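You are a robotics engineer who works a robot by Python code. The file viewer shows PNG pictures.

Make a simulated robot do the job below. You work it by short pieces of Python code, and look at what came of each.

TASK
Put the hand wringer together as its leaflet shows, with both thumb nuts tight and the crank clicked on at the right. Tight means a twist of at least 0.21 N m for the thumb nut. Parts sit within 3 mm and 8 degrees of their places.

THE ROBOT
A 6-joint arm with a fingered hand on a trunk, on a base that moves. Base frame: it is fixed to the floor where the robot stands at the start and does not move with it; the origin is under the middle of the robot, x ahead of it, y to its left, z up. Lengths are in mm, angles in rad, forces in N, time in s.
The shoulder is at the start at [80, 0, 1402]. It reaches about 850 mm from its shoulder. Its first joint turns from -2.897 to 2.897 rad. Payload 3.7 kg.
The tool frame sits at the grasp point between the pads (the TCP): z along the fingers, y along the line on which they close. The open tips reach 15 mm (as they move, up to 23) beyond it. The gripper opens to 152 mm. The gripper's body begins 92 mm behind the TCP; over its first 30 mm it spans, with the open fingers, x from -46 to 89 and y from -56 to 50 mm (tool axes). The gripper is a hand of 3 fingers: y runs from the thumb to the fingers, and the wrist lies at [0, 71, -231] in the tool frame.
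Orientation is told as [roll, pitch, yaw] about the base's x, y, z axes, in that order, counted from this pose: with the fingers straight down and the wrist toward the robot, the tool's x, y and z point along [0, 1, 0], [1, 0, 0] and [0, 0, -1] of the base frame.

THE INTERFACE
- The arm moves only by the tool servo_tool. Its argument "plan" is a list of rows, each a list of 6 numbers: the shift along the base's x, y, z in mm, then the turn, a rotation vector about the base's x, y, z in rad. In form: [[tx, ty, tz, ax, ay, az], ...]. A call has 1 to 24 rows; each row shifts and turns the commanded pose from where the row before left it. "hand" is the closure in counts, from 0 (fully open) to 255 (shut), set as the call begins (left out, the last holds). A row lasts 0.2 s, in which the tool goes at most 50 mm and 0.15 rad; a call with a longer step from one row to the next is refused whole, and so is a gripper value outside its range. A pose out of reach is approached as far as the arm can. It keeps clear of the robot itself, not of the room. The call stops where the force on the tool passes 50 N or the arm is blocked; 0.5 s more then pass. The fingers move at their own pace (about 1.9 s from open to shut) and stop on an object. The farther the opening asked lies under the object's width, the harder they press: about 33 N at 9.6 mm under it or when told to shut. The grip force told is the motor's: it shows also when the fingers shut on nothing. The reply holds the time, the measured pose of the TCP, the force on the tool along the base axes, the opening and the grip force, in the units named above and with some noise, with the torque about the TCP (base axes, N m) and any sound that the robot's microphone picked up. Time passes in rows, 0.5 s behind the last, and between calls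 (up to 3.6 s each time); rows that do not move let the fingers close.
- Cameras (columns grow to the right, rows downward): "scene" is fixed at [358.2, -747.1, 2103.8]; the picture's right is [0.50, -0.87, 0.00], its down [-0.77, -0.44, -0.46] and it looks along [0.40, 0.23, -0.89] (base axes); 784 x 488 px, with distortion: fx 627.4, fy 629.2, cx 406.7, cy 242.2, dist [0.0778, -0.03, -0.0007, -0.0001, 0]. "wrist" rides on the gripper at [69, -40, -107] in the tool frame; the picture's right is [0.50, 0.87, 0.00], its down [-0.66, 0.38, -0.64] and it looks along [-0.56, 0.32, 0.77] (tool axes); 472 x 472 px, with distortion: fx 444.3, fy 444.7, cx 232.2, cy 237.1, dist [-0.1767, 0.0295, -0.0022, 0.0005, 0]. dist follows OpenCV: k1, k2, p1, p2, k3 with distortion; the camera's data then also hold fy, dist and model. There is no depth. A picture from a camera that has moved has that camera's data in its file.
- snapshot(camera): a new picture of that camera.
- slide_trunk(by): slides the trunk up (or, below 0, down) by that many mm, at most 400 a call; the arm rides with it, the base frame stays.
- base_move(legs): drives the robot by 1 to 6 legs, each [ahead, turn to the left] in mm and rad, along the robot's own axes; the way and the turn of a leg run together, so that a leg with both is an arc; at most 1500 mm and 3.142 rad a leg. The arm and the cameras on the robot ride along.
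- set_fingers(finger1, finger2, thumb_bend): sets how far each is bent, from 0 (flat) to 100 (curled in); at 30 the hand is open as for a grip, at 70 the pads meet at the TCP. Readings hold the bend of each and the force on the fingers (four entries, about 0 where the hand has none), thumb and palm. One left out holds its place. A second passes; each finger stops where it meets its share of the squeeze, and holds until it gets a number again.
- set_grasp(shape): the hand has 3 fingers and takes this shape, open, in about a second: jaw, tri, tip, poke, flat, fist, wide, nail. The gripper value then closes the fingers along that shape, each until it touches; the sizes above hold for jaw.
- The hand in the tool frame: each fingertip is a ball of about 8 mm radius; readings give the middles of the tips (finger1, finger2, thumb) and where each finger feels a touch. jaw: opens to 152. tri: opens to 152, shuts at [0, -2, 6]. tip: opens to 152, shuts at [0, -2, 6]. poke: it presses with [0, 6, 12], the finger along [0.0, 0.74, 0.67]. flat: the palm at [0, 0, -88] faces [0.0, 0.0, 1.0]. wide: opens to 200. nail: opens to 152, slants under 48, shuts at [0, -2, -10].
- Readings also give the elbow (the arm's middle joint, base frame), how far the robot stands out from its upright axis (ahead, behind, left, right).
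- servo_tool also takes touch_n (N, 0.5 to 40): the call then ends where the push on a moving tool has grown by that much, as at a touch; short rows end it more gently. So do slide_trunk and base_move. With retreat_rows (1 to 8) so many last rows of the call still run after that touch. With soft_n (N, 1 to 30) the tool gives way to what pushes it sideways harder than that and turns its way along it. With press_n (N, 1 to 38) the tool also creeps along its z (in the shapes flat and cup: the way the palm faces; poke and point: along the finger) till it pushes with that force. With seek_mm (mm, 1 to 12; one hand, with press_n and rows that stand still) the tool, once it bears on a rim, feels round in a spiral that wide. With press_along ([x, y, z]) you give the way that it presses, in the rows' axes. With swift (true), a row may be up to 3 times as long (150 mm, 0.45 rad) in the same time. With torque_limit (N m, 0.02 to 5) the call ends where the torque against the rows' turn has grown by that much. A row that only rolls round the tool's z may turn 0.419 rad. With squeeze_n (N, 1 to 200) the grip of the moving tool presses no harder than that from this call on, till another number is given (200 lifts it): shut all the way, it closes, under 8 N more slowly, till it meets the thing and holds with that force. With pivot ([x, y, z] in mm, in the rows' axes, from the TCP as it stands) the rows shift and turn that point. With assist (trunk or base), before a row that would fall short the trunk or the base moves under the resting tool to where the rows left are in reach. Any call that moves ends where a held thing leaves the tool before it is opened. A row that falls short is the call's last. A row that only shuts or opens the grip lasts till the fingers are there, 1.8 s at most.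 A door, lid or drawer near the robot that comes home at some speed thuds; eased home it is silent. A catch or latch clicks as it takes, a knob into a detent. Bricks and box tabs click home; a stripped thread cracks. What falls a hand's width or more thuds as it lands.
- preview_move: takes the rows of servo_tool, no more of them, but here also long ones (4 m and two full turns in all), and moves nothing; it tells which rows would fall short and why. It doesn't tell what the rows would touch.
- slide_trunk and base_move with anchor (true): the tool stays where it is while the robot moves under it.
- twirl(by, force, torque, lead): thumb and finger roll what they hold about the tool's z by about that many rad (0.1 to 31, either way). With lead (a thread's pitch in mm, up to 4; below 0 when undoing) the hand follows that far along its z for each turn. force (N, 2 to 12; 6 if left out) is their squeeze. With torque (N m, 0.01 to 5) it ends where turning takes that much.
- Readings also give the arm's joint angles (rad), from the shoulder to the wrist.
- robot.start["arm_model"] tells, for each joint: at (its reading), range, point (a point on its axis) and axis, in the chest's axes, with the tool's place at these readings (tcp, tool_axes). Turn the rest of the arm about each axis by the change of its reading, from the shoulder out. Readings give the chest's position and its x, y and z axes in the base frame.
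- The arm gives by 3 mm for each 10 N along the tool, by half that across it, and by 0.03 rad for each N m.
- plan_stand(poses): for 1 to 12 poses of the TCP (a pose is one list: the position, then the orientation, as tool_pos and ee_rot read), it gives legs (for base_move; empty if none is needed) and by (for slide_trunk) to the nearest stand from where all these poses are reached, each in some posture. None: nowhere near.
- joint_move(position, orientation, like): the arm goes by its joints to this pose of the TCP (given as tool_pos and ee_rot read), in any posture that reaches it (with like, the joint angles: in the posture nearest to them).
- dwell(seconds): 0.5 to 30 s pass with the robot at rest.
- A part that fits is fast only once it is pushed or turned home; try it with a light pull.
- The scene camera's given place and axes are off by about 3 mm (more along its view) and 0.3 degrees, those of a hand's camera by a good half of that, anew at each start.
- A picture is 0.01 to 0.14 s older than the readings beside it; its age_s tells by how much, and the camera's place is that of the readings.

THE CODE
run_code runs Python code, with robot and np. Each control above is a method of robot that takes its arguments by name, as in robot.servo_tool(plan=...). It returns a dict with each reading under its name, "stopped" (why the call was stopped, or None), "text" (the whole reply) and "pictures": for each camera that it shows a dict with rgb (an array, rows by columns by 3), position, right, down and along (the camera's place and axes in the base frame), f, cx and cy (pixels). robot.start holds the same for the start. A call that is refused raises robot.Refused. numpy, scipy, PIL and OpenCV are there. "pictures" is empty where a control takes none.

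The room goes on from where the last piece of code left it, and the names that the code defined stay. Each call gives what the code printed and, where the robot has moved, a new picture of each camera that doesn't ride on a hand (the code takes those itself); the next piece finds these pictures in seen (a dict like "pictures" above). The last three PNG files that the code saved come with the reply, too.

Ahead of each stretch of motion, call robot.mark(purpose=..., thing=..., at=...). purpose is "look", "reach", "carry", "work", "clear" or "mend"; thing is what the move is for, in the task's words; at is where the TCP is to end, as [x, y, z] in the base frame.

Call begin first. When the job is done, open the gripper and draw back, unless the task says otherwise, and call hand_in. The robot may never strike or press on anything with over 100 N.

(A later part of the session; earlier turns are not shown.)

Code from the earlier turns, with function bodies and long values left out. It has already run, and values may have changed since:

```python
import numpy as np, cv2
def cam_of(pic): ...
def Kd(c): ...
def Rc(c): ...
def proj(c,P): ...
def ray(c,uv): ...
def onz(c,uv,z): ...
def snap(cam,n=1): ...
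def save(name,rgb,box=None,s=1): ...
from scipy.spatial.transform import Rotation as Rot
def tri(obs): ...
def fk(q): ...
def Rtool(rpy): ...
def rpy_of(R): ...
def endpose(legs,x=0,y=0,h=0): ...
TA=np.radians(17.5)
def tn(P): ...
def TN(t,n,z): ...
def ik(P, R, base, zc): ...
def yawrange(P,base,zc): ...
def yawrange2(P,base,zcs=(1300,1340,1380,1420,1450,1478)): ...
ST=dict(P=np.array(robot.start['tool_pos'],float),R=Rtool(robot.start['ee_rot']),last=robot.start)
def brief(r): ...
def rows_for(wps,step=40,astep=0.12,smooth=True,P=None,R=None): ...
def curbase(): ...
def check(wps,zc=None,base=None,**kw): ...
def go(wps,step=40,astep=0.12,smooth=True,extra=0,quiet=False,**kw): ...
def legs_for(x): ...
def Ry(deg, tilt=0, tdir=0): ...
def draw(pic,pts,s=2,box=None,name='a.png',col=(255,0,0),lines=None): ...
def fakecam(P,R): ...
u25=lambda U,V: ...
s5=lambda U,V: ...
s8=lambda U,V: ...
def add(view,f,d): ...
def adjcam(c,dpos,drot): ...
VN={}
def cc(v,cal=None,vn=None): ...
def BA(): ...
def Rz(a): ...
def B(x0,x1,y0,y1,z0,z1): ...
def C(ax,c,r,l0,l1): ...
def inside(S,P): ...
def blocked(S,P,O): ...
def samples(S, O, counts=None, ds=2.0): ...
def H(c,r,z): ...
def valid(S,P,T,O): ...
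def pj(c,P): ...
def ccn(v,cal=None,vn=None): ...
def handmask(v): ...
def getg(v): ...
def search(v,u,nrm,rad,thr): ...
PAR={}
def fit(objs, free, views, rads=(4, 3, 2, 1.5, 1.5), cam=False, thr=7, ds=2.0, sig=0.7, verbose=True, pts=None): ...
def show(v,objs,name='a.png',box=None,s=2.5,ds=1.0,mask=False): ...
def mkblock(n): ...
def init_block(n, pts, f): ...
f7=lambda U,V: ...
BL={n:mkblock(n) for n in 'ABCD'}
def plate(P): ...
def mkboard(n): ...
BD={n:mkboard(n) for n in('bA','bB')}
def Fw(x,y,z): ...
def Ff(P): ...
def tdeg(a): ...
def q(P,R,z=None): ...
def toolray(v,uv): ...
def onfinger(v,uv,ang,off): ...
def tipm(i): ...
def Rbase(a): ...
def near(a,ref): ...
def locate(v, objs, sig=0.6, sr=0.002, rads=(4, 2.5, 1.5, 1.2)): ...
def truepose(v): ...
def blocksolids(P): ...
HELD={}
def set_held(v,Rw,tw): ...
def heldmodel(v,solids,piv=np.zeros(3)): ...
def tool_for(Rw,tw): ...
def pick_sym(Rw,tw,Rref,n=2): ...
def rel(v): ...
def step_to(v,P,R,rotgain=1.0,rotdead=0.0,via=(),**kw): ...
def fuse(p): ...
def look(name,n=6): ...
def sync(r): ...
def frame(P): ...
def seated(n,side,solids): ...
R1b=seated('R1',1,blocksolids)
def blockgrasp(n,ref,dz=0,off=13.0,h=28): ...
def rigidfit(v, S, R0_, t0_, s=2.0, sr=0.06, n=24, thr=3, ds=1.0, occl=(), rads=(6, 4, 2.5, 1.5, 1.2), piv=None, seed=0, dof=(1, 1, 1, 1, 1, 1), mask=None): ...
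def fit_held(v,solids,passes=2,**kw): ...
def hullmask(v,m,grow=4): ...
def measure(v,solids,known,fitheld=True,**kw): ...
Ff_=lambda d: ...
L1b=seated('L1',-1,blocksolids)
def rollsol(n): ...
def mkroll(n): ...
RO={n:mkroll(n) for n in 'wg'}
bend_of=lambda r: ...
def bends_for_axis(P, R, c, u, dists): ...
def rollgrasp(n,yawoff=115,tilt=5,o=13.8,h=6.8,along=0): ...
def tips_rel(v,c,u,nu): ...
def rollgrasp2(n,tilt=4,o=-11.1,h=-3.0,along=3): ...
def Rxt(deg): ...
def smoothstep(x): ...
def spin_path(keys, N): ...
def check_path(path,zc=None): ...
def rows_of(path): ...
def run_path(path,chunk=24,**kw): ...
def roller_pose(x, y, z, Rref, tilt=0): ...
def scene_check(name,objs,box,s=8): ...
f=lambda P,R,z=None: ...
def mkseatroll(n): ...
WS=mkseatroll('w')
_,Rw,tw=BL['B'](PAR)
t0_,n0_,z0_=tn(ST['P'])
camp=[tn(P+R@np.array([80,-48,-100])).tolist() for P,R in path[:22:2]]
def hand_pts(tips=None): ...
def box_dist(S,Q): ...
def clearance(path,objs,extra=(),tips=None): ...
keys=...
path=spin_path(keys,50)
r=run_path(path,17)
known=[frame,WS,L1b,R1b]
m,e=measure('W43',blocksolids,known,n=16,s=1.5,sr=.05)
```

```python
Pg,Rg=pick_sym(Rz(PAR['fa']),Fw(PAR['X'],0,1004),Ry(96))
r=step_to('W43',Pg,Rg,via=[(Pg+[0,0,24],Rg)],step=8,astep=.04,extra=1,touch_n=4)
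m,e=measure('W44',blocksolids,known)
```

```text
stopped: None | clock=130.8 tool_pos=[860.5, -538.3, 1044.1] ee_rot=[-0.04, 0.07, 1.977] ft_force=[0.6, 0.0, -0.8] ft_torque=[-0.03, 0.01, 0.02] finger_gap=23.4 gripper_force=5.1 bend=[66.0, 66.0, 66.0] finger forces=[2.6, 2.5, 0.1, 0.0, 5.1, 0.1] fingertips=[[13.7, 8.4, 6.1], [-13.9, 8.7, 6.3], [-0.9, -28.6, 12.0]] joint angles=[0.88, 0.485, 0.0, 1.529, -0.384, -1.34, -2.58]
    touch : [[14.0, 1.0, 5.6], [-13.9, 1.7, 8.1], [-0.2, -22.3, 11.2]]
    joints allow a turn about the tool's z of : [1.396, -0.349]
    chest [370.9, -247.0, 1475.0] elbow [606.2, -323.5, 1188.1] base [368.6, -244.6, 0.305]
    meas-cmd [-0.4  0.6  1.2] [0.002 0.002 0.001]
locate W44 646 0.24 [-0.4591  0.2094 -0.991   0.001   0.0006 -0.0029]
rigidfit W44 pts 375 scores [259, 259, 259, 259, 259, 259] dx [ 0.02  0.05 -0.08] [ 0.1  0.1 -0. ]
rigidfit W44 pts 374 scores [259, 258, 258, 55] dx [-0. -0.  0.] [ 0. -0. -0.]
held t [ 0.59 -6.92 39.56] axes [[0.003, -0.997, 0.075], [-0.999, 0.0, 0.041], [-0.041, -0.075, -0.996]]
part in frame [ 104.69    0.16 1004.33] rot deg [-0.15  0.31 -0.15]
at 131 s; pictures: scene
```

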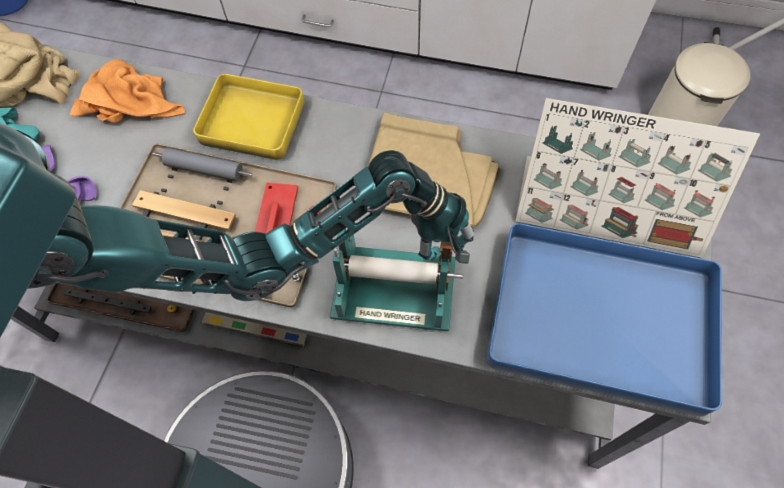

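```python
d=Ff_([0.6,-0.1,0])
r=robot.servo_tool(plan=[[d[0],d[1],-2,0,0,0]]+[[0,0,-4,0,0,0]]*2+[[0,0,-6,0,0,0]]*13+[[0,0,-3,0,0,0]]*3+[[0,0,-1.5,0,0,0]]*2,touch_n=3.5); brief(r); sync(r)
m,e=measure('W45',blocksolids,known,sr=.05); show('W45',[m,R1b],'a.png',ds=2,s=2)
```

```text
stopped: stopped in row 21: the force on the tool changed by as much as was asked; the commanded pose now lies on the row's line, as far along as the tool got | clock=136.3 tool_pos=[861.1, -538.2, 946.7] ee_rot=[-0.04, 0.072, 1.977] ft_force=[0.9, -0.7, 0.7] ft_torque=[-0.02, -0.01, -0.04] finger_gap=23.2 gripper_force=5.3 bend=[66.0, 66.0, 65.0] finger forces=[2.9, 2.5, 0.0, 0.0, 5.4, 0.1] fingertips=[[12.8, 8.3, 6.3], [-13.2, 8.1, 6.4], [-0.9, -28.6, 12.0]] joint angles=[0.881, 0.443, 0.0, 1.225, -0.442, -1.021, -2.431]
    touch : [[13.1, 1.3, 5.6], [-13.6, 1.7, 8.5], [-0.5, -21.9, 11.3]]
    joints allow a turn about the tool's z of : [1.396, -0.349]
    stopped in row 21 : the force on the tool changed by as much as was asked; the commanded pose now lies on the row's line, as far along as the tool got
    chest [370.5, -246.7, 1475.0] elbow [594.0, -321.9, 1180.8] base [368.6, -244.6, 0.305]
locate W45 483 0.23 [ 0.1576  0.3006 -0.1653 -0.0007  0.0023 -0.0025]
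rigidfit W45 pts 172 scores [137, 137, 137, 137, 137, 137] dx [-0.05 -0.08  0.57] [ 0.3 -0.2  0.1]
rigidfit W45 pts 187 scores [145, 88, 74, 65] dx [-0.08 -0.06  0.14] [-0.   0.1  0. ]
held t [ 0.62 -6.94 38.77] axes [[0.001, -0.997, 0.078], [-0.999, 0.002, 0.036], [-0.036, -0.078, -0.996]]
part in frame [105.05   0.53 908.  ] rot deg [0.07 0.38 0.  ]
at 136 s; pictures: scene, a.png
```

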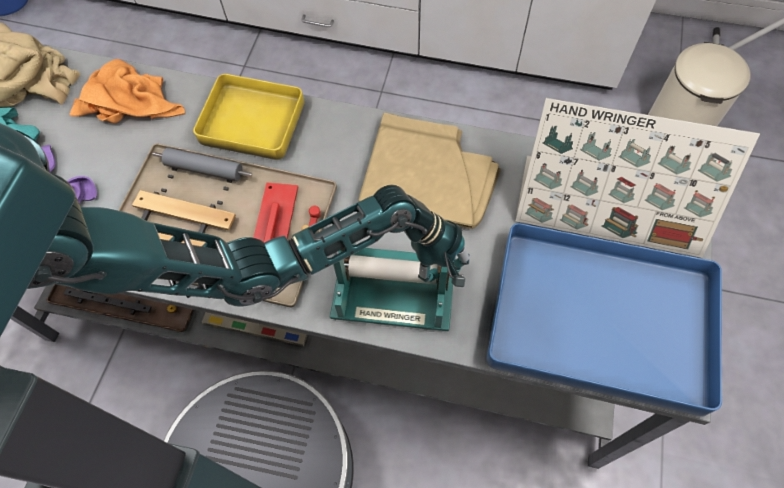

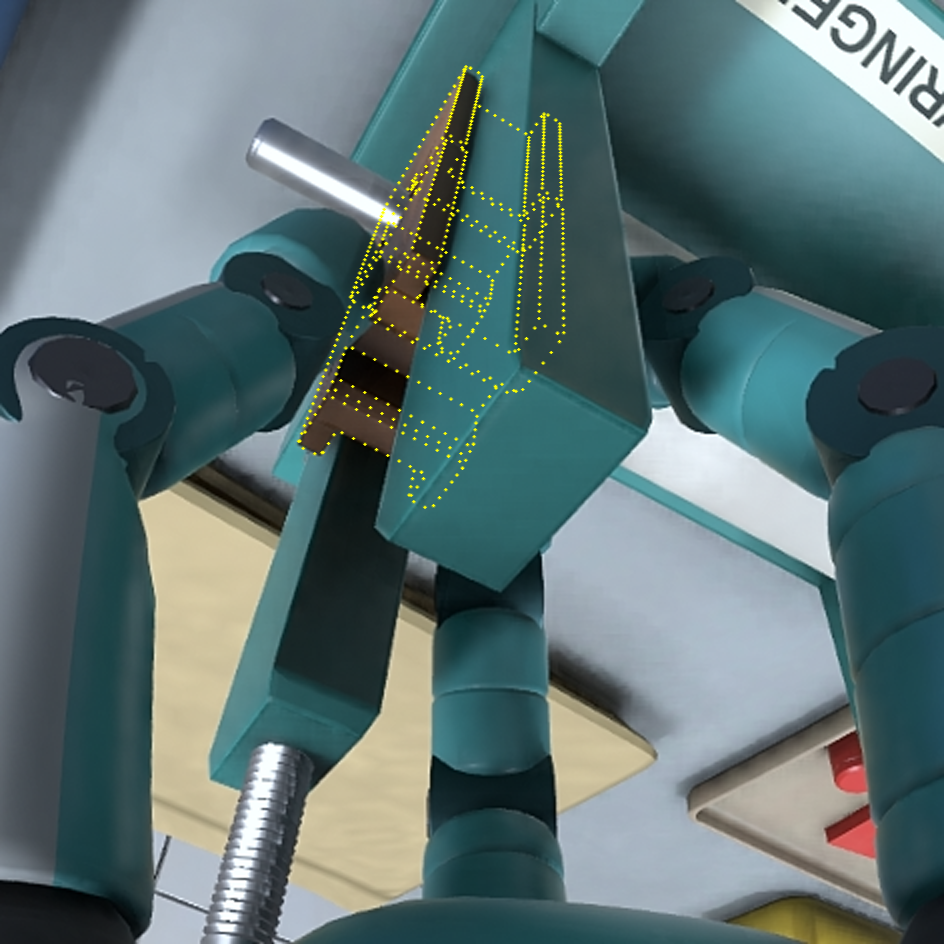

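```python
PAR.update(R2dx=0,R2dy=0.3,R2z=907.7); R2b=seated('R2',1,blocksolids)
P0=ST['P'].copy(); HELD.clear()
robot.mark(purpose='clear',thing='bearing block',at=list((P0*[1,1,0]+[0,0,1050]).round()))
r=robot.set_fingers(finger1=63,finger2=63,thumb_bend=53); brief(r); ST['last']=r
P,R=blockgrasp('D',np.radians(102)+TA,37,off=11.6,h=30)
t0_,n0_,_=tn(P0); tP=tn(P)
wp=[(P0*[1,1,0]+[0,0,1050],None),(TN(700,655,1064),Ry(98)),(TN(550,640,1062),Ry(106)),(TN(420,625,1000),Ry(112)),(TN(310,600,925),Ry(108)),(P+[0,0,12],R),(P,R)]
rows=check(wp,step=38)
_,Pu,Ru=rows_for(wp,38); clearance(list(zip(Pu,Ru.as_matrix())),[frame,WS])
```

```text
stopped: None | clock=137.5 tool_pos=[861.3, -538.4, 946.3] ee_rot=[-0.04, 0.072, 1.977] ft_force=[0.7, -0.6, -0.4] ft_torque=[-0.01, 0.01, -0.04] finger_gap=38.3 gripper_force=0.1 bend=[63.0, 63.0, 56.0] finger forces=[0.0, 0.1, 0.0, 0.1, 0.0, 0.1] fingertips=[[18.2, 10.5, 5.5], [-17.9, 10.7, 5.9], [-0.1, -38.6, 6.9]] joint angles=[0.881, 0.443, 0.0, 1.222, -0.44, -1.021, -2.431]
    mean force : [-0.21, 0.02, 0.2]
    chest [370.8, -246.9, 1475.0] elbow [594.0, -321.9, 1180.8] base [368.6, -244.6, 0.305]
19 rows: ['0.57/536/q7 -2.4', '0.54/526/q7 -2.5', '0.48/506/q7 -2.5', '0.43/489/q7 -2.6', '0.40/467/q7 -2.6', '0.39/445/q7 -2.6', '0.38/419/q7 -2.6', '0.33/393/q7 -2.6', '0.29/370/q7 -2.6', '0.25/349/q7 -2.6', '0.25/340/q7 -2.5', '0.27/336/q7 -2.4', '0.28/337/q7 -2.3', '0.28/341/q7 -2.2', '0.27/353/q7 -2.0', '0.24/369/q7 -1.9', '0.21/388/q7 -1.7', '0.16/409/q7 -1.5', '0.10/434/q7 -1.3', '0.13/448/q7 -1.3']
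clear -5(0) 3(5) 3(5) 11(9) 24(13) 41(13) 69(14) 49(5) 26(5) 29(5) 29(13) 40(13) 59(14) 86(15) 109(15) 137(15) 168(15) 194(15) 220(15) 224(15)
at 137 s; pictures: scene
```

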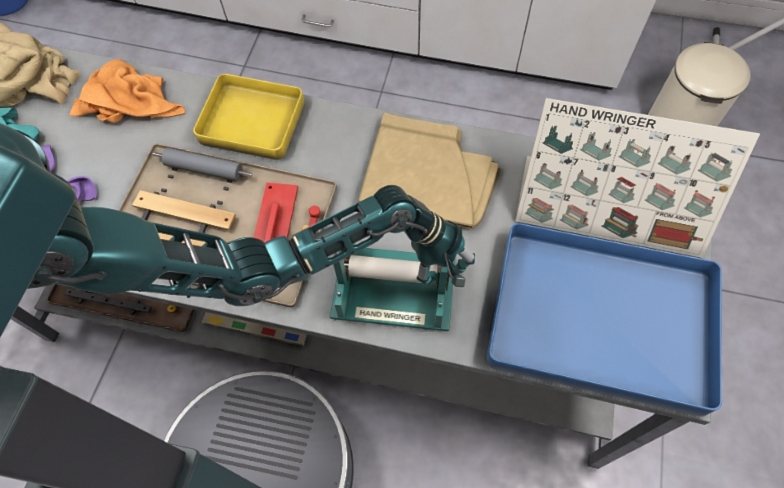

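```python
robot.mark(purpose='reach',thing='bearing block',at=list((P-[0,0,37]).round()))
r=go(wp,step=38,extra=1)
tray=[plate,BL['D'],*BD.values()]
look('W46'); Pt,Rt=locate('W46',tray); print('true-target',(R.T@(Pt-P)).round(2),Rot.from_matrix(Rt@R.T).as_rotvec().round(4))
show('W46',tray,'b.png',ds=2,s=2)
P,R=blockgrasp('D',np.radians(102)+TA,0,off=11.6,h=30)
r=step_to('W46',P,R,rotdead=.014,via=[(P+[0,0,26],None)],step=14,extra=1,touch_n=4)
look('W47'); Pt,Rt=locate('W47',tray); e=R.T@(Pt-P); print('true-target',e.round(2),Rot.from_matrix(Rt@R.T).as_rotvec().round(4))
if not r['stopped'] and abs(e[0])<2.5 and abs(e[1])<2.2:
    r=robot.set_fingers(finger1=66.5,finger2=66.5,thumb_bend=70); brief(r); ST['last']=r
look('W48'); VN['W48']=VN['W47'].copy(); show('W48',tray,'a.png',ds=2,s=2)
```

```text
stopped: None | clock=141.7 tool_pos=[636.7, -72.2, 878.9] ee_rot=[-0.001, -0.002, 2.086] ft_force=[-0.1, 0.5, 0.1] ft_torque=[-0.01, -0.02, 0.01] finger_gap=39.9 gripper_force=0.1 bend=[63.0, 63.0, 53.0] finger forces=[0.0, 0.1, 0.0, 0.1, 0.0, 0.1] fingertips=[[18.2, 11.2, 6.4], [-17.9, 10.7, 5.9], [0.3, -41.0, 5.7]] joint angles=[-0.628, -0.106, 0.0, 1.73, -0.663, -1.878, -1.276]
    joints allow a turn about the tool's z of : [0.175, -1.571]
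    chest [370.8, -246.6, 1475.1] elbow [444.5, -223.9, 1129.4] base [368.6, -244.6, 0.305]
    meas-cmd [-1.6  1.7 -1.3] [0.002 0.    0.001]
locate W46 1162 0.13 [-0.5751 -0.1897  0.0318  0.0001 -0.0011  0.0006]
true-target [0.7  1.03 0.97] [ 0.0001 -0.0009  0.0011]
stopped: None | clock=143.7 tool_pos=[638.3, -73.8, 844.1] ee_rot=[-0.001, -0.003, 2.086] ft_force=[0.4, -0.5, -0.7] ft_torque=[0.01, 0.02, 0.02] finger_gap=39.9 gripper_force=0.1 bend=[63.0, 63.0, 53.0] finger forces=[0.0, 0.0, 0.0, 0.1, 0.0, 0.0] fingertips=[[18.2, 11.2, 6.4], [-17.9, 10.7, 5.9], [0.3, -41.0, 5.7]] joint angles=[-0.62, -0.091, 0.0, 1.58, -0.641, -1.763, -1.197]
    joints allow a turn about the tool's z of : [0.524, -1.571]
    chest [370.7, -246.7, 1475.1] elbow [447.1, -217.2, 1131.4] base [368.6, -244.6, 0.305]
    meas-cmd [0.  0.1 0.9] [ 0.003  0.002 -0.   ]
locate W47 922 0.17 [-0.857   0.3161 -0.5173  0.001   0.0001 -0.0014]
true-target [ 0.38 -0.6  -0.55] [0.0033 0.0017 0.0012]
stopped: None | clock=144.9 tool_pos=[638.6, -73.8, 844.5] ee_rot=[-0.001, -0.003, 2.086] ft_force=[0.8, -0.6, 1.2] ft_torque=[-0.04, -0.02, 0.03] finger_gap=24.5 gripper_force=3.8 bend=[65.0, 66.0, 64.0] finger forces=[2.0, 2.2, 0.0, 0.0, 4.4, 0.0] fingertips=[[13.5, 8.1, 6.9], [-13.8, 8.1, 7.1], [-0.1, -28.3, 10.6]] joint angles=[-0.62, -0.091, 0.0, 1.581, -0.641, -1.765, -1.199]
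    mean force : [-0.15, 0.01, 0.37]
    touch : [[14.9, 1.4, 7.0], [-14.4, -0.1, 6.4], [-0.3, -22.5, 10.9]]
    chest [370.6, -246.8, 1475.1] elbow [447.1, -217.2, 1131.4] base [368.6, -244.6, 0.305]
at 145 s; pictures: scene, b.png, a.png
```

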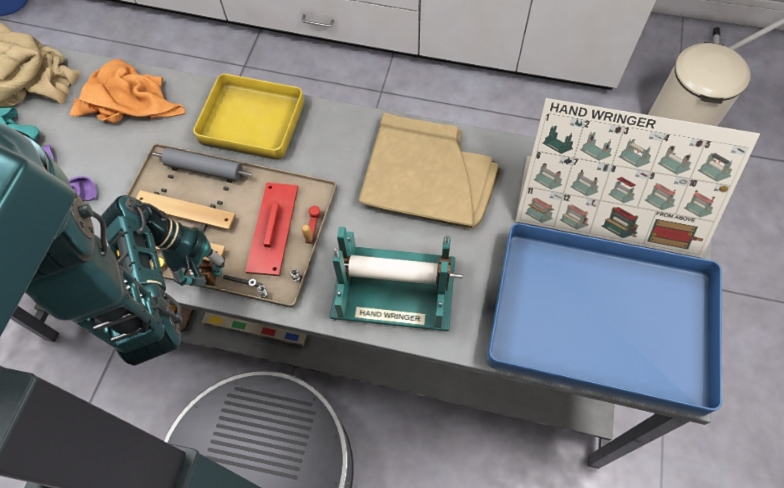

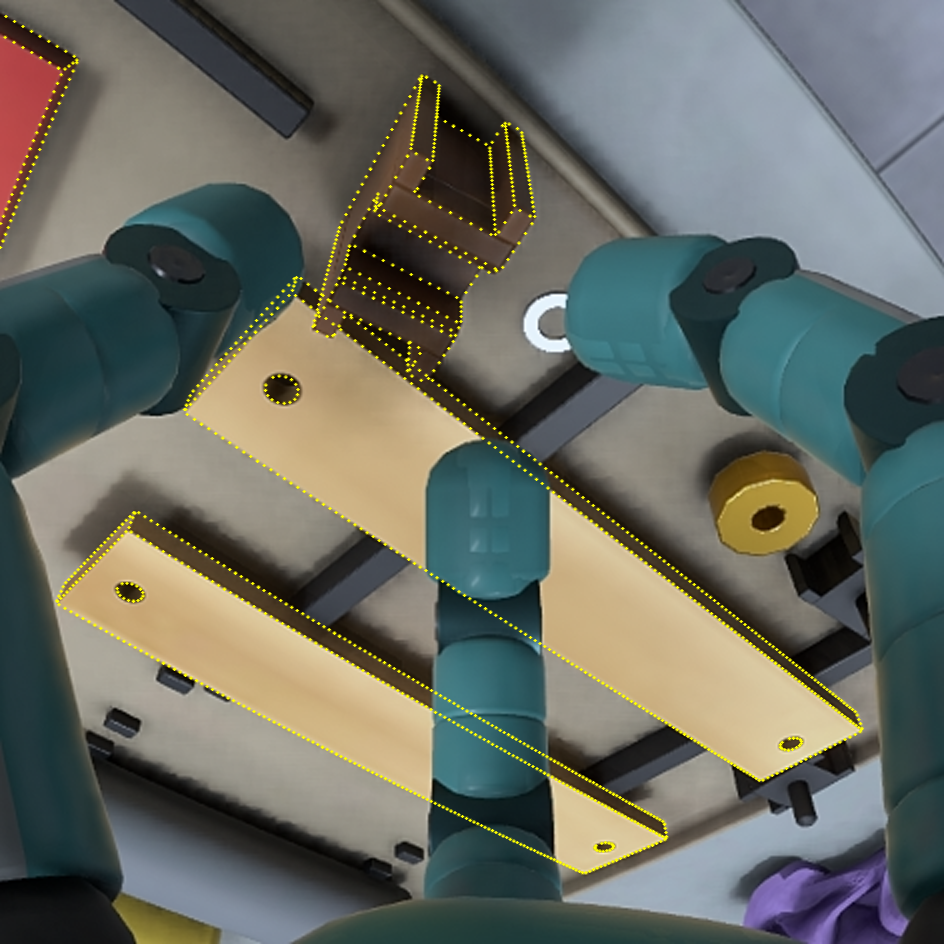

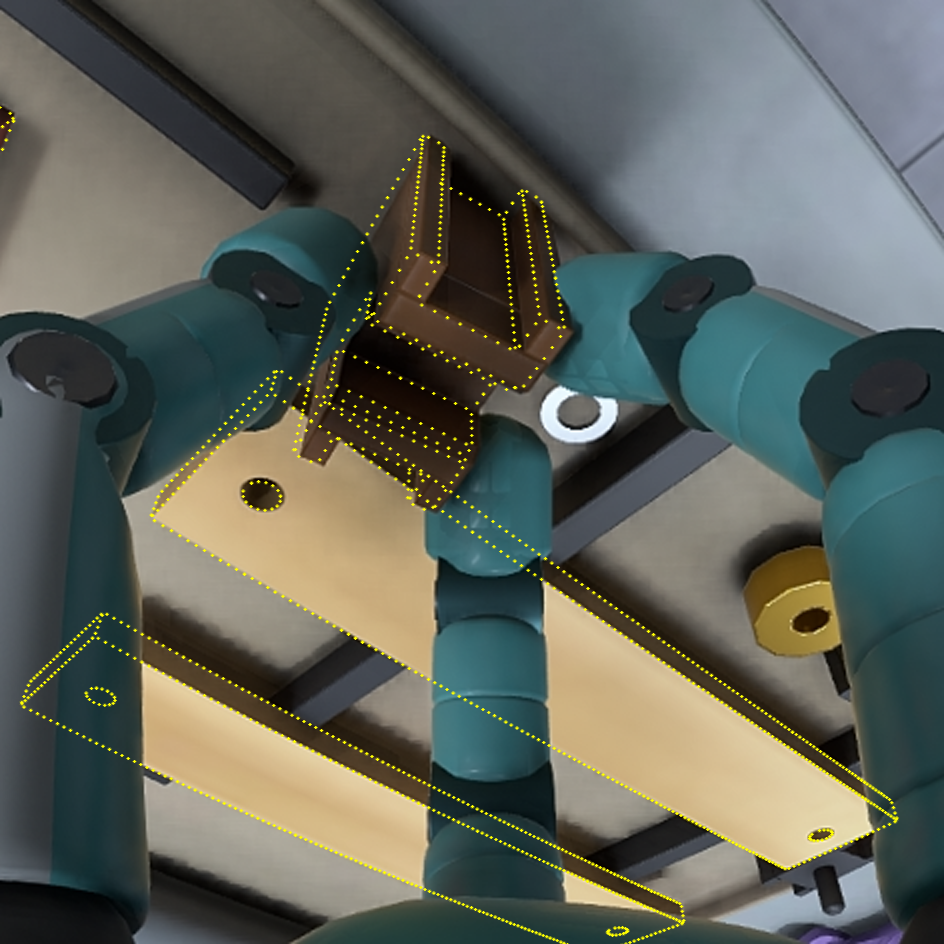

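```python
_,Rw,tw=BL['D'](PAR); set_held('W48',Rw,tw); m=fit_held('W48',blocksolids,n=8)
HELD['t']=HELD['t']+[0,1.5,0.5]; HELD['R']=Rxt(-2.5)@HELD['R']
Pg,Rg=pick_sym(Rz(PAR['fa']),Fw(-PAR['X'],0,1031),Ry(96))
ST['P'],ST['R']=truepose('W47'); P0=ST['P'].copy()
wp=[(P0+[0,0,42],None),(TN(320,603,935),Ry(108)),(TN(430,622,1020),Ry(107)),(Pg+Rg[:,1]*50+[0,0,1],Rg),(Pg,Rg)]
check(wp,step=34)
robot.mark(purpose='carry',thing='bearing block',at=list(Fw(-114,0,945).round()))
r=go(wp,step=34,extra=1)
known=[frame,WS,L1b,R1b,R2b]
m,e=measure('W49',blocksolids,known,n=20,s=1.5,sr=.05); show('W49',[frame,m],'a.png',ds=2,s=2)
```

```text
rigidfit W48 pts 354 scores [201, 201, 201, 201, 97, 84] dx [-1.1   0.41  0.91] [ 0.3 -0.3 -0.1]
rigidfit W48 pts 342 scores [195, 157, 62, 47] dx [-0.   -0.01  0.01] [ 0.  0. -0.]
held t [  0.42 -10.06  36.26] axes [[0.003, -1.0, -0.001], [-1.0, -0.003, -0.007], [0.007, 0.001, -1.0]]
13 rows: ['0.25/478/q7 -1.2', '0.20/464/q7 -1.2', '0.12/437/q7 -1.3', '0.15/414/q7 -1.5', '0.18/392/q7 -1.7', '0.19/373/q7 -1.8', '0.20/357/q7 -1.9', '0.20/343/q7 -2.1', '0.19/332/q7 -2.2', '0.17/329/q7 -2.3', '0.14/330/q7 -2.3', '0.12/335/q7 -2.4', '0.17/347/q7 -2.4', '0.20/354/q7 -2.5']
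stopped: None | clock=148.2 tool_pos=[777.8, -344.2, 1067.8] ee_rot=[0.01, 0.048, 1.979] ft_force=[0.3, -0.3, 0.3] ft_torque=[-0.01, 0.01, 0.01] finger_gap=24.0 gripper_force=5.4 bend=[66.0, 66.0, 64.0] finger forces=[2.3, 2.8, 0.0, 0.1, 5.2, 0.0] fingertips=[[14.0, 8.1, 5.3], [-13.9, 8.2, 4.9], [-0.1, -28.3, 10.6]] joint angles=[0.463, 0.159, 0.0, 2.157, -0.635, -1.81, -2.459]
    touch : [[14.3, 1.6, 5.6], [-14.6, 2.1, 6.0], [0.4, -21.5, 10.8]]
    joints allow a turn about the tool's z of : [0.349, -0.524]
    chest [369.1, -247.0, 1474.3] elbow [534.6, -236.5, 1143.6] base [368.6, -244.6, 0.305]
    meas-cmd [-1.5  0.7  0.4] [-0.006  0.001 -0.001]
locate W49 702 0.26 [-0.2659  0.2735  0.133  -0.0004  0.0017 -0.0001]
rigidfit W49 pts 352 scores [234, 234, 234, 234, 234, 234] dx [0.11 0.93 0.4 ] [ 1.2  0.3 -0.2]
rigidfit W49 pts 338 scores [226, 226, 89, 50] dx [-0.01 -0.01  0.02] [ 0. -0. -0.]
held t [-0.14 -7.26 36.19] axes [[0.006, -0.998, 0.065], [-1.0, -0.007, -0.01], [0.011, -0.065, -0.998]]
part in frame [-106.21   -0.22 1031.49] rot deg [-0.04  1.02 -0.16]
at 148 s; pictures: scene, a.png
```

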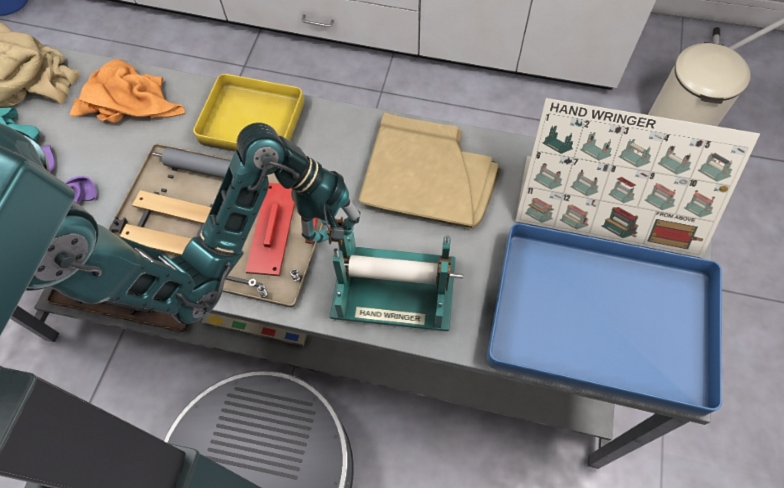

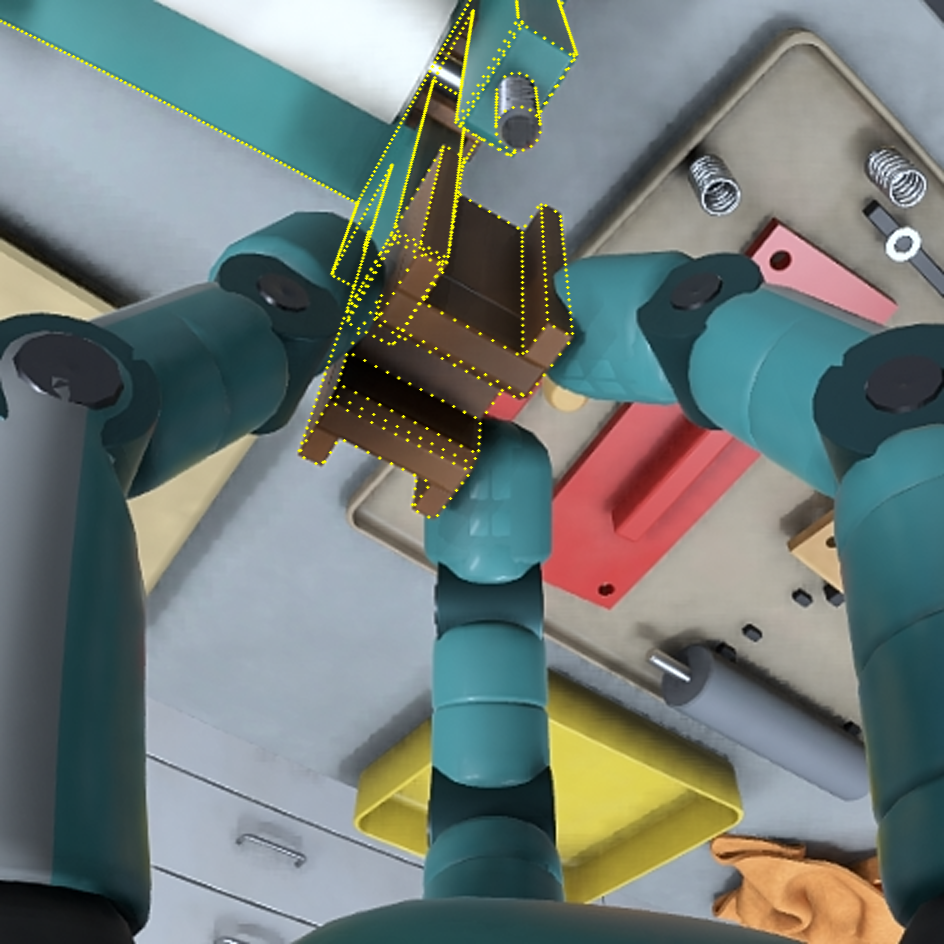

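```python
Pg,Rg=pick_sym(Rz(PAR['fa']),Fw(-PAR['X'],0,1004),Ry(96))
r=step_to('W49',Pg,Rg,via=[(Pg+[0,0,20],Rg)],step=9,extra=1,touch_n=4)
m,e=measure('W50',blocksolids,known)
ex,ey=-PAR['X']-.2-e[0],-e[1]
if abs(ex)<2.2 and abs(ey)<2.2 and not r['stopped']:
    d=Ff_([ex*.9,ey*.9,0]); n6=int((e[2]-907.5-10-9)//6)
    r=robot.servo_tool(plan=[[d[0],d[1],-1,0,0,0]]+[[0,0,-3,0,0,0]]*3+[[0,0,-6,0,0,0]]*n6+[[0,0,-3,0,0,0]]*3+[[0,0,-1.5,0,0,0]]*4,touch_n=3.5); brief(r); sync(r)
    m,e=measure('W51',blocksolids,known,sr=.05); show('W51',[m,L1b],'a.png',ds=2,s=2)
```

```text
stopped: None | clock=150.0 tool_pos=[778.2, -344.1, 1039.6] ee_rot=[0.011, 0.061, 1.981] ft_force=[0.1, 0.5, 0.5] ft_torque=[0.01, -0.01, -0.03] finger_gap=24.0 gripper_force=5.0 bend=[66.0, 66.0, 64.0] finger forces=[2.5, 2.8, 0.0, 0.1, 5.0, 0.1] fingertips=[[14.0, 8.1, 5.3], [-13.9, 8.2, 4.9], [-0.1, -28.3, 10.6]] joint angles=[0.454, 0.11, 0.0, 2.094, -0.635, -1.712, -2.384]
    touch : [[13.4, 2.0, 5.8], [-14.0, 1.6, 6.6], [-0.4, -21.2, 9.5]]
    joints allow a turn about the tool's z of : [0.524, -0.524]
    chest [369.1, -247.4, 1474.3] elbow [520.2, -231.9, 1135.9] base [368.6, -244.6, 0.305]
    meas-cmd [-0.9  1.5 -0. ] [ 0.003  0.002 -0.002]
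locate W50 670 0.26 [ 0.7301 -0.1843  0.2757  0.001   0.0007 -0.0006]
rigidfit W50 pts 355 scores [232, 232, 232, 232, 232, 232] dx [ 0.    0.01 -0.01] [ 0.  0. -0.]
rigidfit W50 pts 354 scores [231, 231, 229, 64] dx [-0. -0.  0.] [ 0. -0. -0.]
held t [-0.13 -7.23 36.2 ] axes [[0.006, -0.998, 0.066], [-1.0, -0.007, -0.01], [0.01, -0.066, -0.998]]
part in frame [-105.34    0.72 1003.71] rot deg [ 0.05  0.37 -0.18]
stopped: None | clock=155.3 tool_pos=[777.1, -344.2, 943.6] ee_rot=[0.011, 0.061, 1.981] ft_force=[0.3, 0.8, 0.5] ft_torque=[-0.04, -0.01, 0.04] finger_gap=24.0 gripper_force=5.2 bend=[66.0, 66.0, 64.0] finger forces=[2.7, 3.0, 0.2, 0.0, 5.6, 0.1] fingertips=[[14.0, 8.1, 5.3], [-13.9, 8.2, 4.9], [-0.3, -27.0, 10.6]] joint angles=[0.454, 0.021, 0.0, 1.82, -0.635, -1.421, -2.169]
    touch : [[13.8, 2.2, 5.6], [-14.6, 2.0, 6.3], [0.4, -21.2, 9.7]]
    joints allow a turn about the tool's z of : [0.873, -0.698]
    chest [369.2, -247.5, 1474.4] elbow [488.1, -231.3, 1134.0] base [368.6, -244.6, 0.305]
locate W51 417 0.2 [ 0.8265  0.1681  0.2344  0.0029  0.0005 -0.0017]
rigidfit W51 pts 174 scores [124, 124, 124, 122, 120, 119] dx [ 0.1   0.09 -0.02] [0.3 0.1 0.1]
rigidfit W51 pts 168 scores [118, 94, 61, 38] dx [-0.01 -0.01  0.02] [-0.  0.  0.]
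held t [-0.2  -7.03 36.15] axes [[0.003, -0.997, 0.071], [-1.0, -0.004, -0.009], [0.01, -0.071, -0.997]]
part in frame [-106.17    0.74  908.44] rot deg [ 0.03  0.8  -0.11]
at 155 s; pictures: scene, a.png
```

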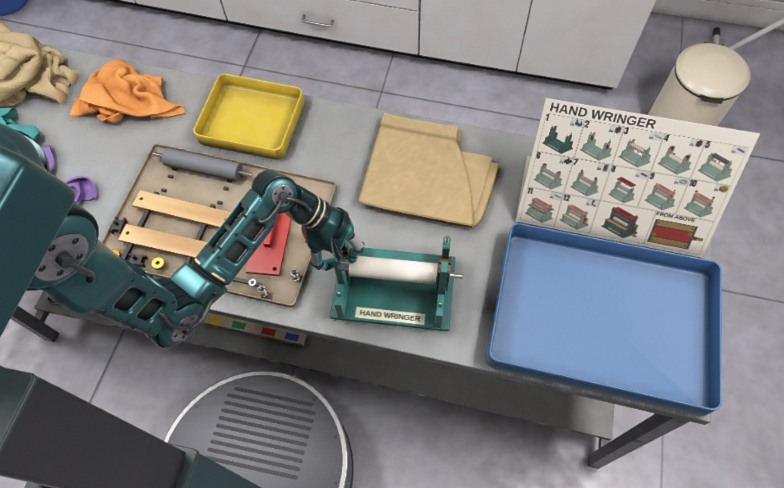

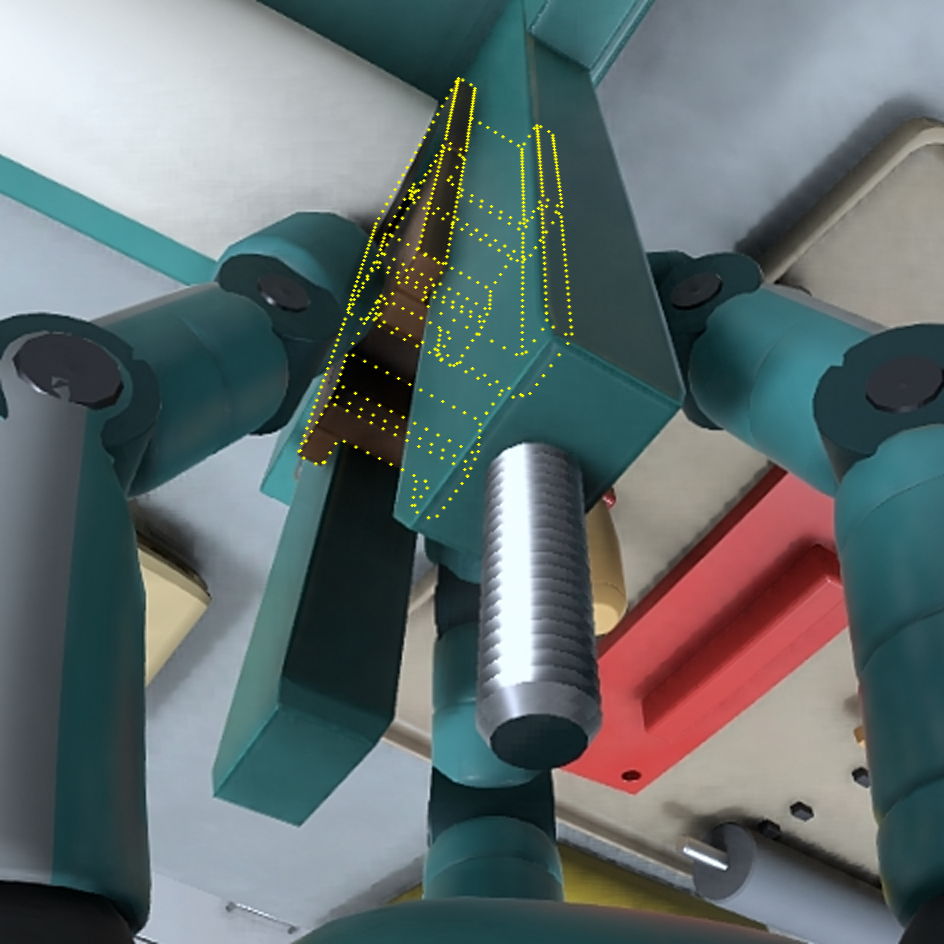

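```python
PAR.update(L2dx=-0.9,L2dy=0.5,L2z=907.7); L2b=seated('L2',-1,blocksolids)
P0=ST['P'].copy(); HELD.clear()
robot.mark(purpose='clear',thing='bearing block',at=list((P0*[1,1,0]+[0,0,1050]).round()))
r=robot.set_fingers(finger1=63,finger2=63,thumb_bend=53); brief(r); ST['last']=r
for v,uvs in (('W24',[u25(100,592),u25(250,725)]),('W5',[u25(900,793),u25(1100,865)]),('W3',[u25(680,958),u25(800,1010)])):
    for z in(845,855,865): print(v,z,[tn(p).tolist() for p in onz(cc(v),uvs,z)])
for z in(845,855,865): print('S0',z,[tn(p).tolist() for p in onz(cc('S0'),[(205,135),(270,148)],z)])
for z in(812,818,824):
    print('rim',z,[tn(p).tolist() for p in onz(cc('S0'),[s5(400,55),s5(900,155)],z)],[tn(p).tolist() for p in onz(cc('W5'),[u25(700,555),u25(1000,690)],z)],[tn(p).tolist() for p in onz(cc('W29'),[u25(30,20),u25(5,130)],z)])
```

```text
stopped: None | clock=156.5 tool_pos=[777.1, -344.3, 943.6] ee_rot=[0.011, 0.061, 1.981] ft_force=[-0.2, -0.9, -0.2] ft_torque=[0.03, 0.01, -0.01] finger_gap=38.9 gripper_force=0.0 bend=[63.0, 63.0, 54.0] finger forces=[0.1, 0.0, 0.0, 0.0, 0.0, 0.0] fingertips=[[18.3, 11.0, 6.5], [-18.7, 11.3, 5.5], [-0.3, -39.4, 5.6]] joint angles=[0.454, 0.021, 0.0, 1.82, -0.635, -1.421, -2.169]
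    mean force : [0.27, -0.03, 0.07]
    chest [369.2, -247.5, 1474.3] elbow [488.1, -231.3, 1134.0] base [368.6, -244.6, 0.305]
W24 845 [[187.0, 924.0, 845.0], [137.0, 929.0, 845.0]]
W24 855 [[190.0, 913.0, 855.0], [144.0, 917.0, 855.0]]
W24 865 [[194.0, 901.0, 865.0], [150.0, 905.0, 865.0]]
W5 845 [[300.0, 922.0, 845.0], [208.0, 924.0, 845.0]]
W5 855 [[309.0, 913.0, 855.0], [222.0, 915.0, 855.0]]
W5 865 [[319.0, 904.0, 865.0], [235.0, 906.0, 865.0]]
W3 845 [[310.0, 909.0, 845.0], [209.0, 907.0, 845.0]]
W3 855 [[322.0, 897.0, 855.0], [224.0, 895.0, 855.0]]
W3 865 [[334.0, 886.0, 865.0], [239.0, 884.0, 865.0]]
S0 845 [[145.0, 930.0, 845.0], [310.0, 927.0, 845.0]]
S0 855 [[151.0, 923.0, 855.0], [314.0, 921.0, 855.0]]
S0 865 [[156.0, 917.0, 865.0], [318.0, 914.0, 865.0]]
rim 812 [[43.0, 899.0, 812.0], [300.0, 896.0, 812.0]] [[389.0, 890.0, 812.0], [270.0, 894.0, 812.0]] [[152.0, 897.0, 812.0], [132.0, 897.0, 812.0]]
rim 818 [[47.0, 896.0, 818.0], [302.0, 892.0, 818.0]] [[392.0, 886.0, 818.0], [276.0, 890.0, 818.0]] [[155.0, 894.0, 818.0], [135.0, 894.0, 818.0]]
rim 824 [[50.0, 892.0, 824.0], [304.0, 889.0, 824.0]] [[395.0, 882.0, 824.0], [282.0, 886.0, 824.0]] [[157.0, 892.0, 824.0], [138.0, 892.0, 824.0]]
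at 156 s; pictures: scene
```

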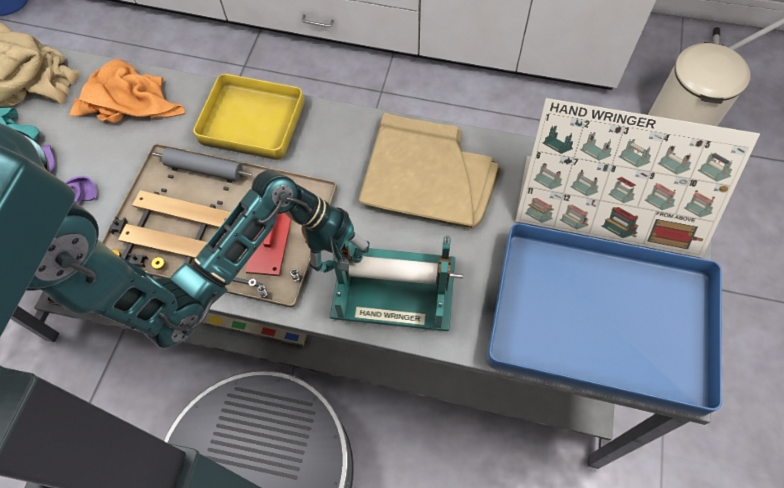

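```python
Pw_,Rw_,c,u,nu=rollgrasp('g',180,6,-11.5,-2.2,0)
wp1=[(P0*[1,1,0]+[0,0,1048],None)]
wp2=[(TN(490,670,1058),Ry(108)),(TN(330,750,1020),Ry(143,3,0)),(Pw_+[0,0,105]+TN(10,-10,0),Rw_)]
check(wp1+wp2,step=38,astep=.14); print(f(Pw_,Rw_,1420))
robot.mark(purpose='reach',thing='grey roller',at=list(Pw_.round()))
r=go(wp1,step=38,quiet=True,squeeze_n=200)
r=go(wp2,step=38,astep=.14,hand=138)
r=robot.slide_trunk(by=-54); brief(r); sync(r)
left=[RO['g'],*BD.values()]
look('W52'); Pt,Rt=locate('W52',[*BD.values(),plate]+[RO['g']]); T=tips_rel('W52',c,u,nu); show('W52',left,'a.png',ds=2,s=2)
```

```text
16 rows: ['0.59/430/q7 -2.2', '0.53/417/q7 -2.2', '0.41/392/q7 -2.3', '0.30/370/q7 -2.4', '0.24/358/q7 -2.4', '0.20/354/q7 -2.4', '0.21/355/q7 -2.4', '0.26/361/q7 -2.4', '0.32/370/q7 -2.4', '0.38/382/q7 -2.4', '0.45/396/q7 -2.4', '0.54/416/q7 -2.4', '0.55/438/q7 -2.5', '0.53/462/q7 -2.5', '0.50/487/q7 -2.5', '0.46/513/q7 -2.5', '0.44/527/q7 -2.6']
0.60/568/q7 -2.40
stopped: None | clock=161.0 tool_pos=[848.5, 88.6, 938.5] ee_rot=[-0.01, 0.105, -2.871] ft_force=[0.4, 0.2, 0.0] ft_torque=[0.01, -0.01, -0.02] finger_gap=69.0 gripper_force=0.0 bend=[52.0, 52.0, 52.0] finger forces=[0.1, 0.0, 0.1, 0.0, 0.2, 0.1] fingertips=[[36.5, 20.4, 5.1], [-37.4, 20.8, 5.7], [-0.3, -43.4, 5.6]] joint angles=[-0.431, 0.374, 0.0, 1.293, -0.4, -0.958, -2.56]
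    joints allow a turn about the tool's z of : [1.571, -0.175]
    chest [369.6, -246.7, 1474.2] elbow [565.5, -115.8, 1166.8] base [368.6, -244.6, 0.305]
    meas-cmd [0.3 0.  0.5] [ 0.01   0.002 -0.002]
stopped: None | clock=162.3 tool_pos=[848.2, 88.0, 884.9] ee_rot=[-0.012, 0.105, -2.871] ft_force=[-0.3, -0.5, -0.5] ft_torque=[0.02, -0.02, -0.01] finger_gap=69.0 gripper_force=0.1 bend=[52.0, 52.0, 52.0] finger forces=[0.0, 0.0, 0.1, 0.0, 0.1, 0.0] fingertips=[[36.5, 20.4, 5.1], [-37.4, 20.8, 5.7], [-0.3, -43.4, 5.6]] joint angles=[-0.431, 0.374, 0.0, 1.3, -0.398, -0.962, -2.562]
    chest [369.9, -246.1, 1418.8] elbow [560.2, -116.5, 1115.2] base [368.6, -244.6, 0.305]
locate W52 533 0.17 [-0.1519  0.3934 -0.4173  0.0001  0.002  -0.004 ]
tips along,normal,z [[47.5, -40.6, 48.0], [-26.4, -40.5, 48.2], [11.1, 23.2, 54.5]]
at 162 s; pictures: scene, a.png
```

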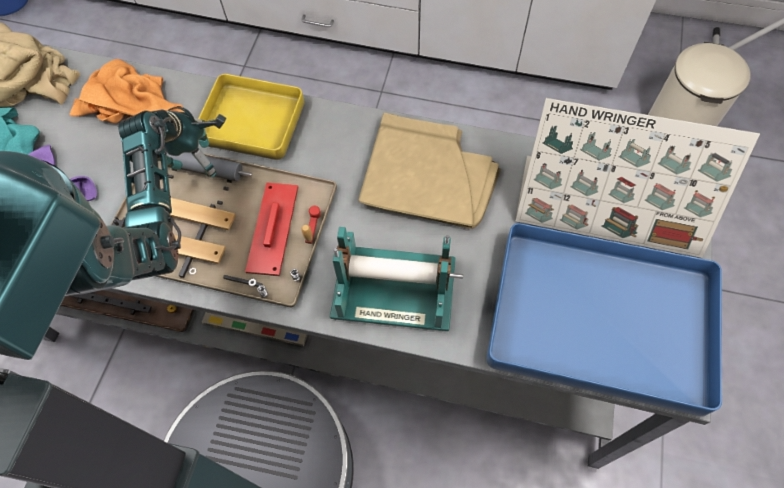

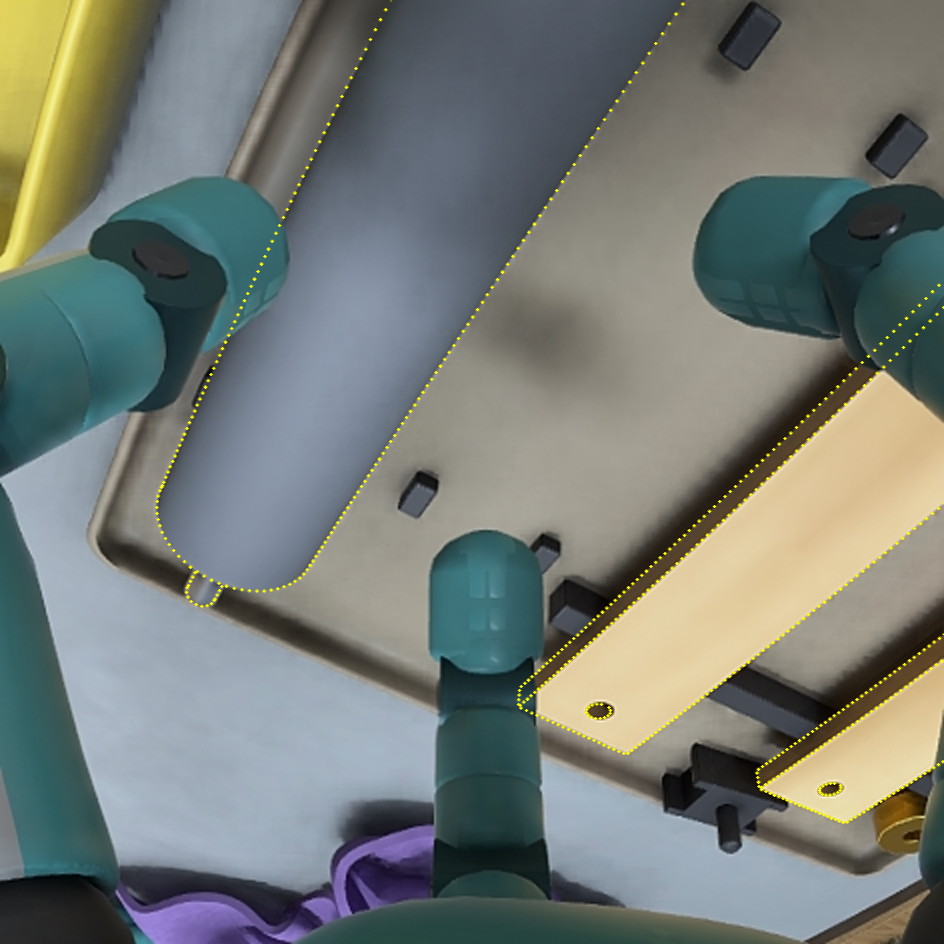

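```python
Pt,Rt=truepose('W52'); ST['P'],ST['R']=Pt,Rt
Pn=Pt+nu*(31.6-T[2,1])-u*T[:,0].mean()
r=go([(Pn+[0,0,-20],None),(Pn+[0,0,-36],None)],step=14,extra=1,quiet=True)
look('W53'); Pt,Rt=locate('W53',left); T=tips_rel('W53',c,u,nu)
ST['P'],ST['R']=Pt,Rt; dn=(31.5-T[2,1])*.8; dz=-0.5-T[2,2]; Pn=Pt+nu*dn-u*T[:,0].mean()*.7
r=go([(Pn+[0,0,-4],None),(Pn+[0,0,dz],None)],step=5,smooth=False,touch_n=5,extra=1)
look('W54'); Pt,Rt=locate('W54',left); T=tips_rel('W54',c,u,nu)
if not r['stopped'] and T[2,2]<2:
    r=robot.set_fingers(finger1=59.5,finger2=59.5,thumb_bend=70); brief(r); ST['last']=r
look('W55'); locate('W55',list(BD.values())); show('W55',left,'a.png',ds=2,s=2)
```

```text
locate W53 470 0.13 [-0.0336  0.8129 -0.4998  0.001   0.0011 -0.0039]
tips along,normal,z [[36.7, -32.8, 10.6], [-37.2, -32.6, 10.7], [0.4, 31.0, 17.1]]
stopped: None | clock=164.7 tool_pos=[851.8, 100.9, 831.9] ee_rot=[-0.01, 0.105, -2.871] ft_force=[-0.6, 0.0, -0.6] ft_torque=[-0.03, -0.02, 0.03] finger_gap=69.1 gripper_force=0.1 bend=[52.0, 52.0, 52.0] finger forces=[0.0, 0.0, 0.0, 0.0, 0.1, 0.0] fingertips=[[36.5, 20.4, 5.1], [-37.4, 20.8, 5.7], [-0.3, -43.4, 5.6]] joint angles=[-0.445, 0.449, 0.0, 0.972, -0.508, -0.74, -2.4]
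    joints allow a turn about the tool's z of : [0.873, -0.349]
    chest [370.1, -245.9, 1418.8] elbow [577.5, -98.5, 1130.9] base [368.6, -244.6, 0.305]
    meas-cmd [-2.8  0.3  2.4] [ 0.    -0.001  0.005]
locate W54 383 0.12 [ 0.5733  0.1672 -0.6884 -0.0007  0.0003 -0.0041]
tips along,normal,z [[36.6, -32.9, -4.9], [-37.3, -32.8, -4.9], [0.2, 30.8, 1.6]]
stopped: None | clock=165.9 tool_pos=[854.0, 101.8, 833.0] ee_rot=[-0.012, 0.117, -2.871] ft_force=[0.6, -0.6, 4.1] ft_torque=[0.03, -0.18, 0.0] finger_gap=45.0 gripper_force=14.2 bend=[60.0, 60.0, 64.0] finger forces=[6.3, 7.6, 0.0, 0.0, 14.7, 0.1] fingertips=[[23.8, 13.8, 6.0], [-24.0, 14.0, 5.4], [0.2, -41.7, 15.4]] joint angles=[-0.445, 0.445, 0.0, 0.983, -0.513, -0.74, -2.396]
    mean force : [1.83, 0.35, 3.62]
    touch : [[24.1, 8.1, 7.3], [-24.5, 8.1, 6.0], [-0.8, -36.1, 11.8]]
    chest [369.5, -246.4, 1418.8] elbow [574.7, -99.4, 1128.3] base [368.6, -244.6, 0.305]
locate W55 215 0.13 [ 0.3952  0.5928  0.7274 -0.0004  0.0008 -0.0034]
at 166 s; pictures: scene, a.png
```

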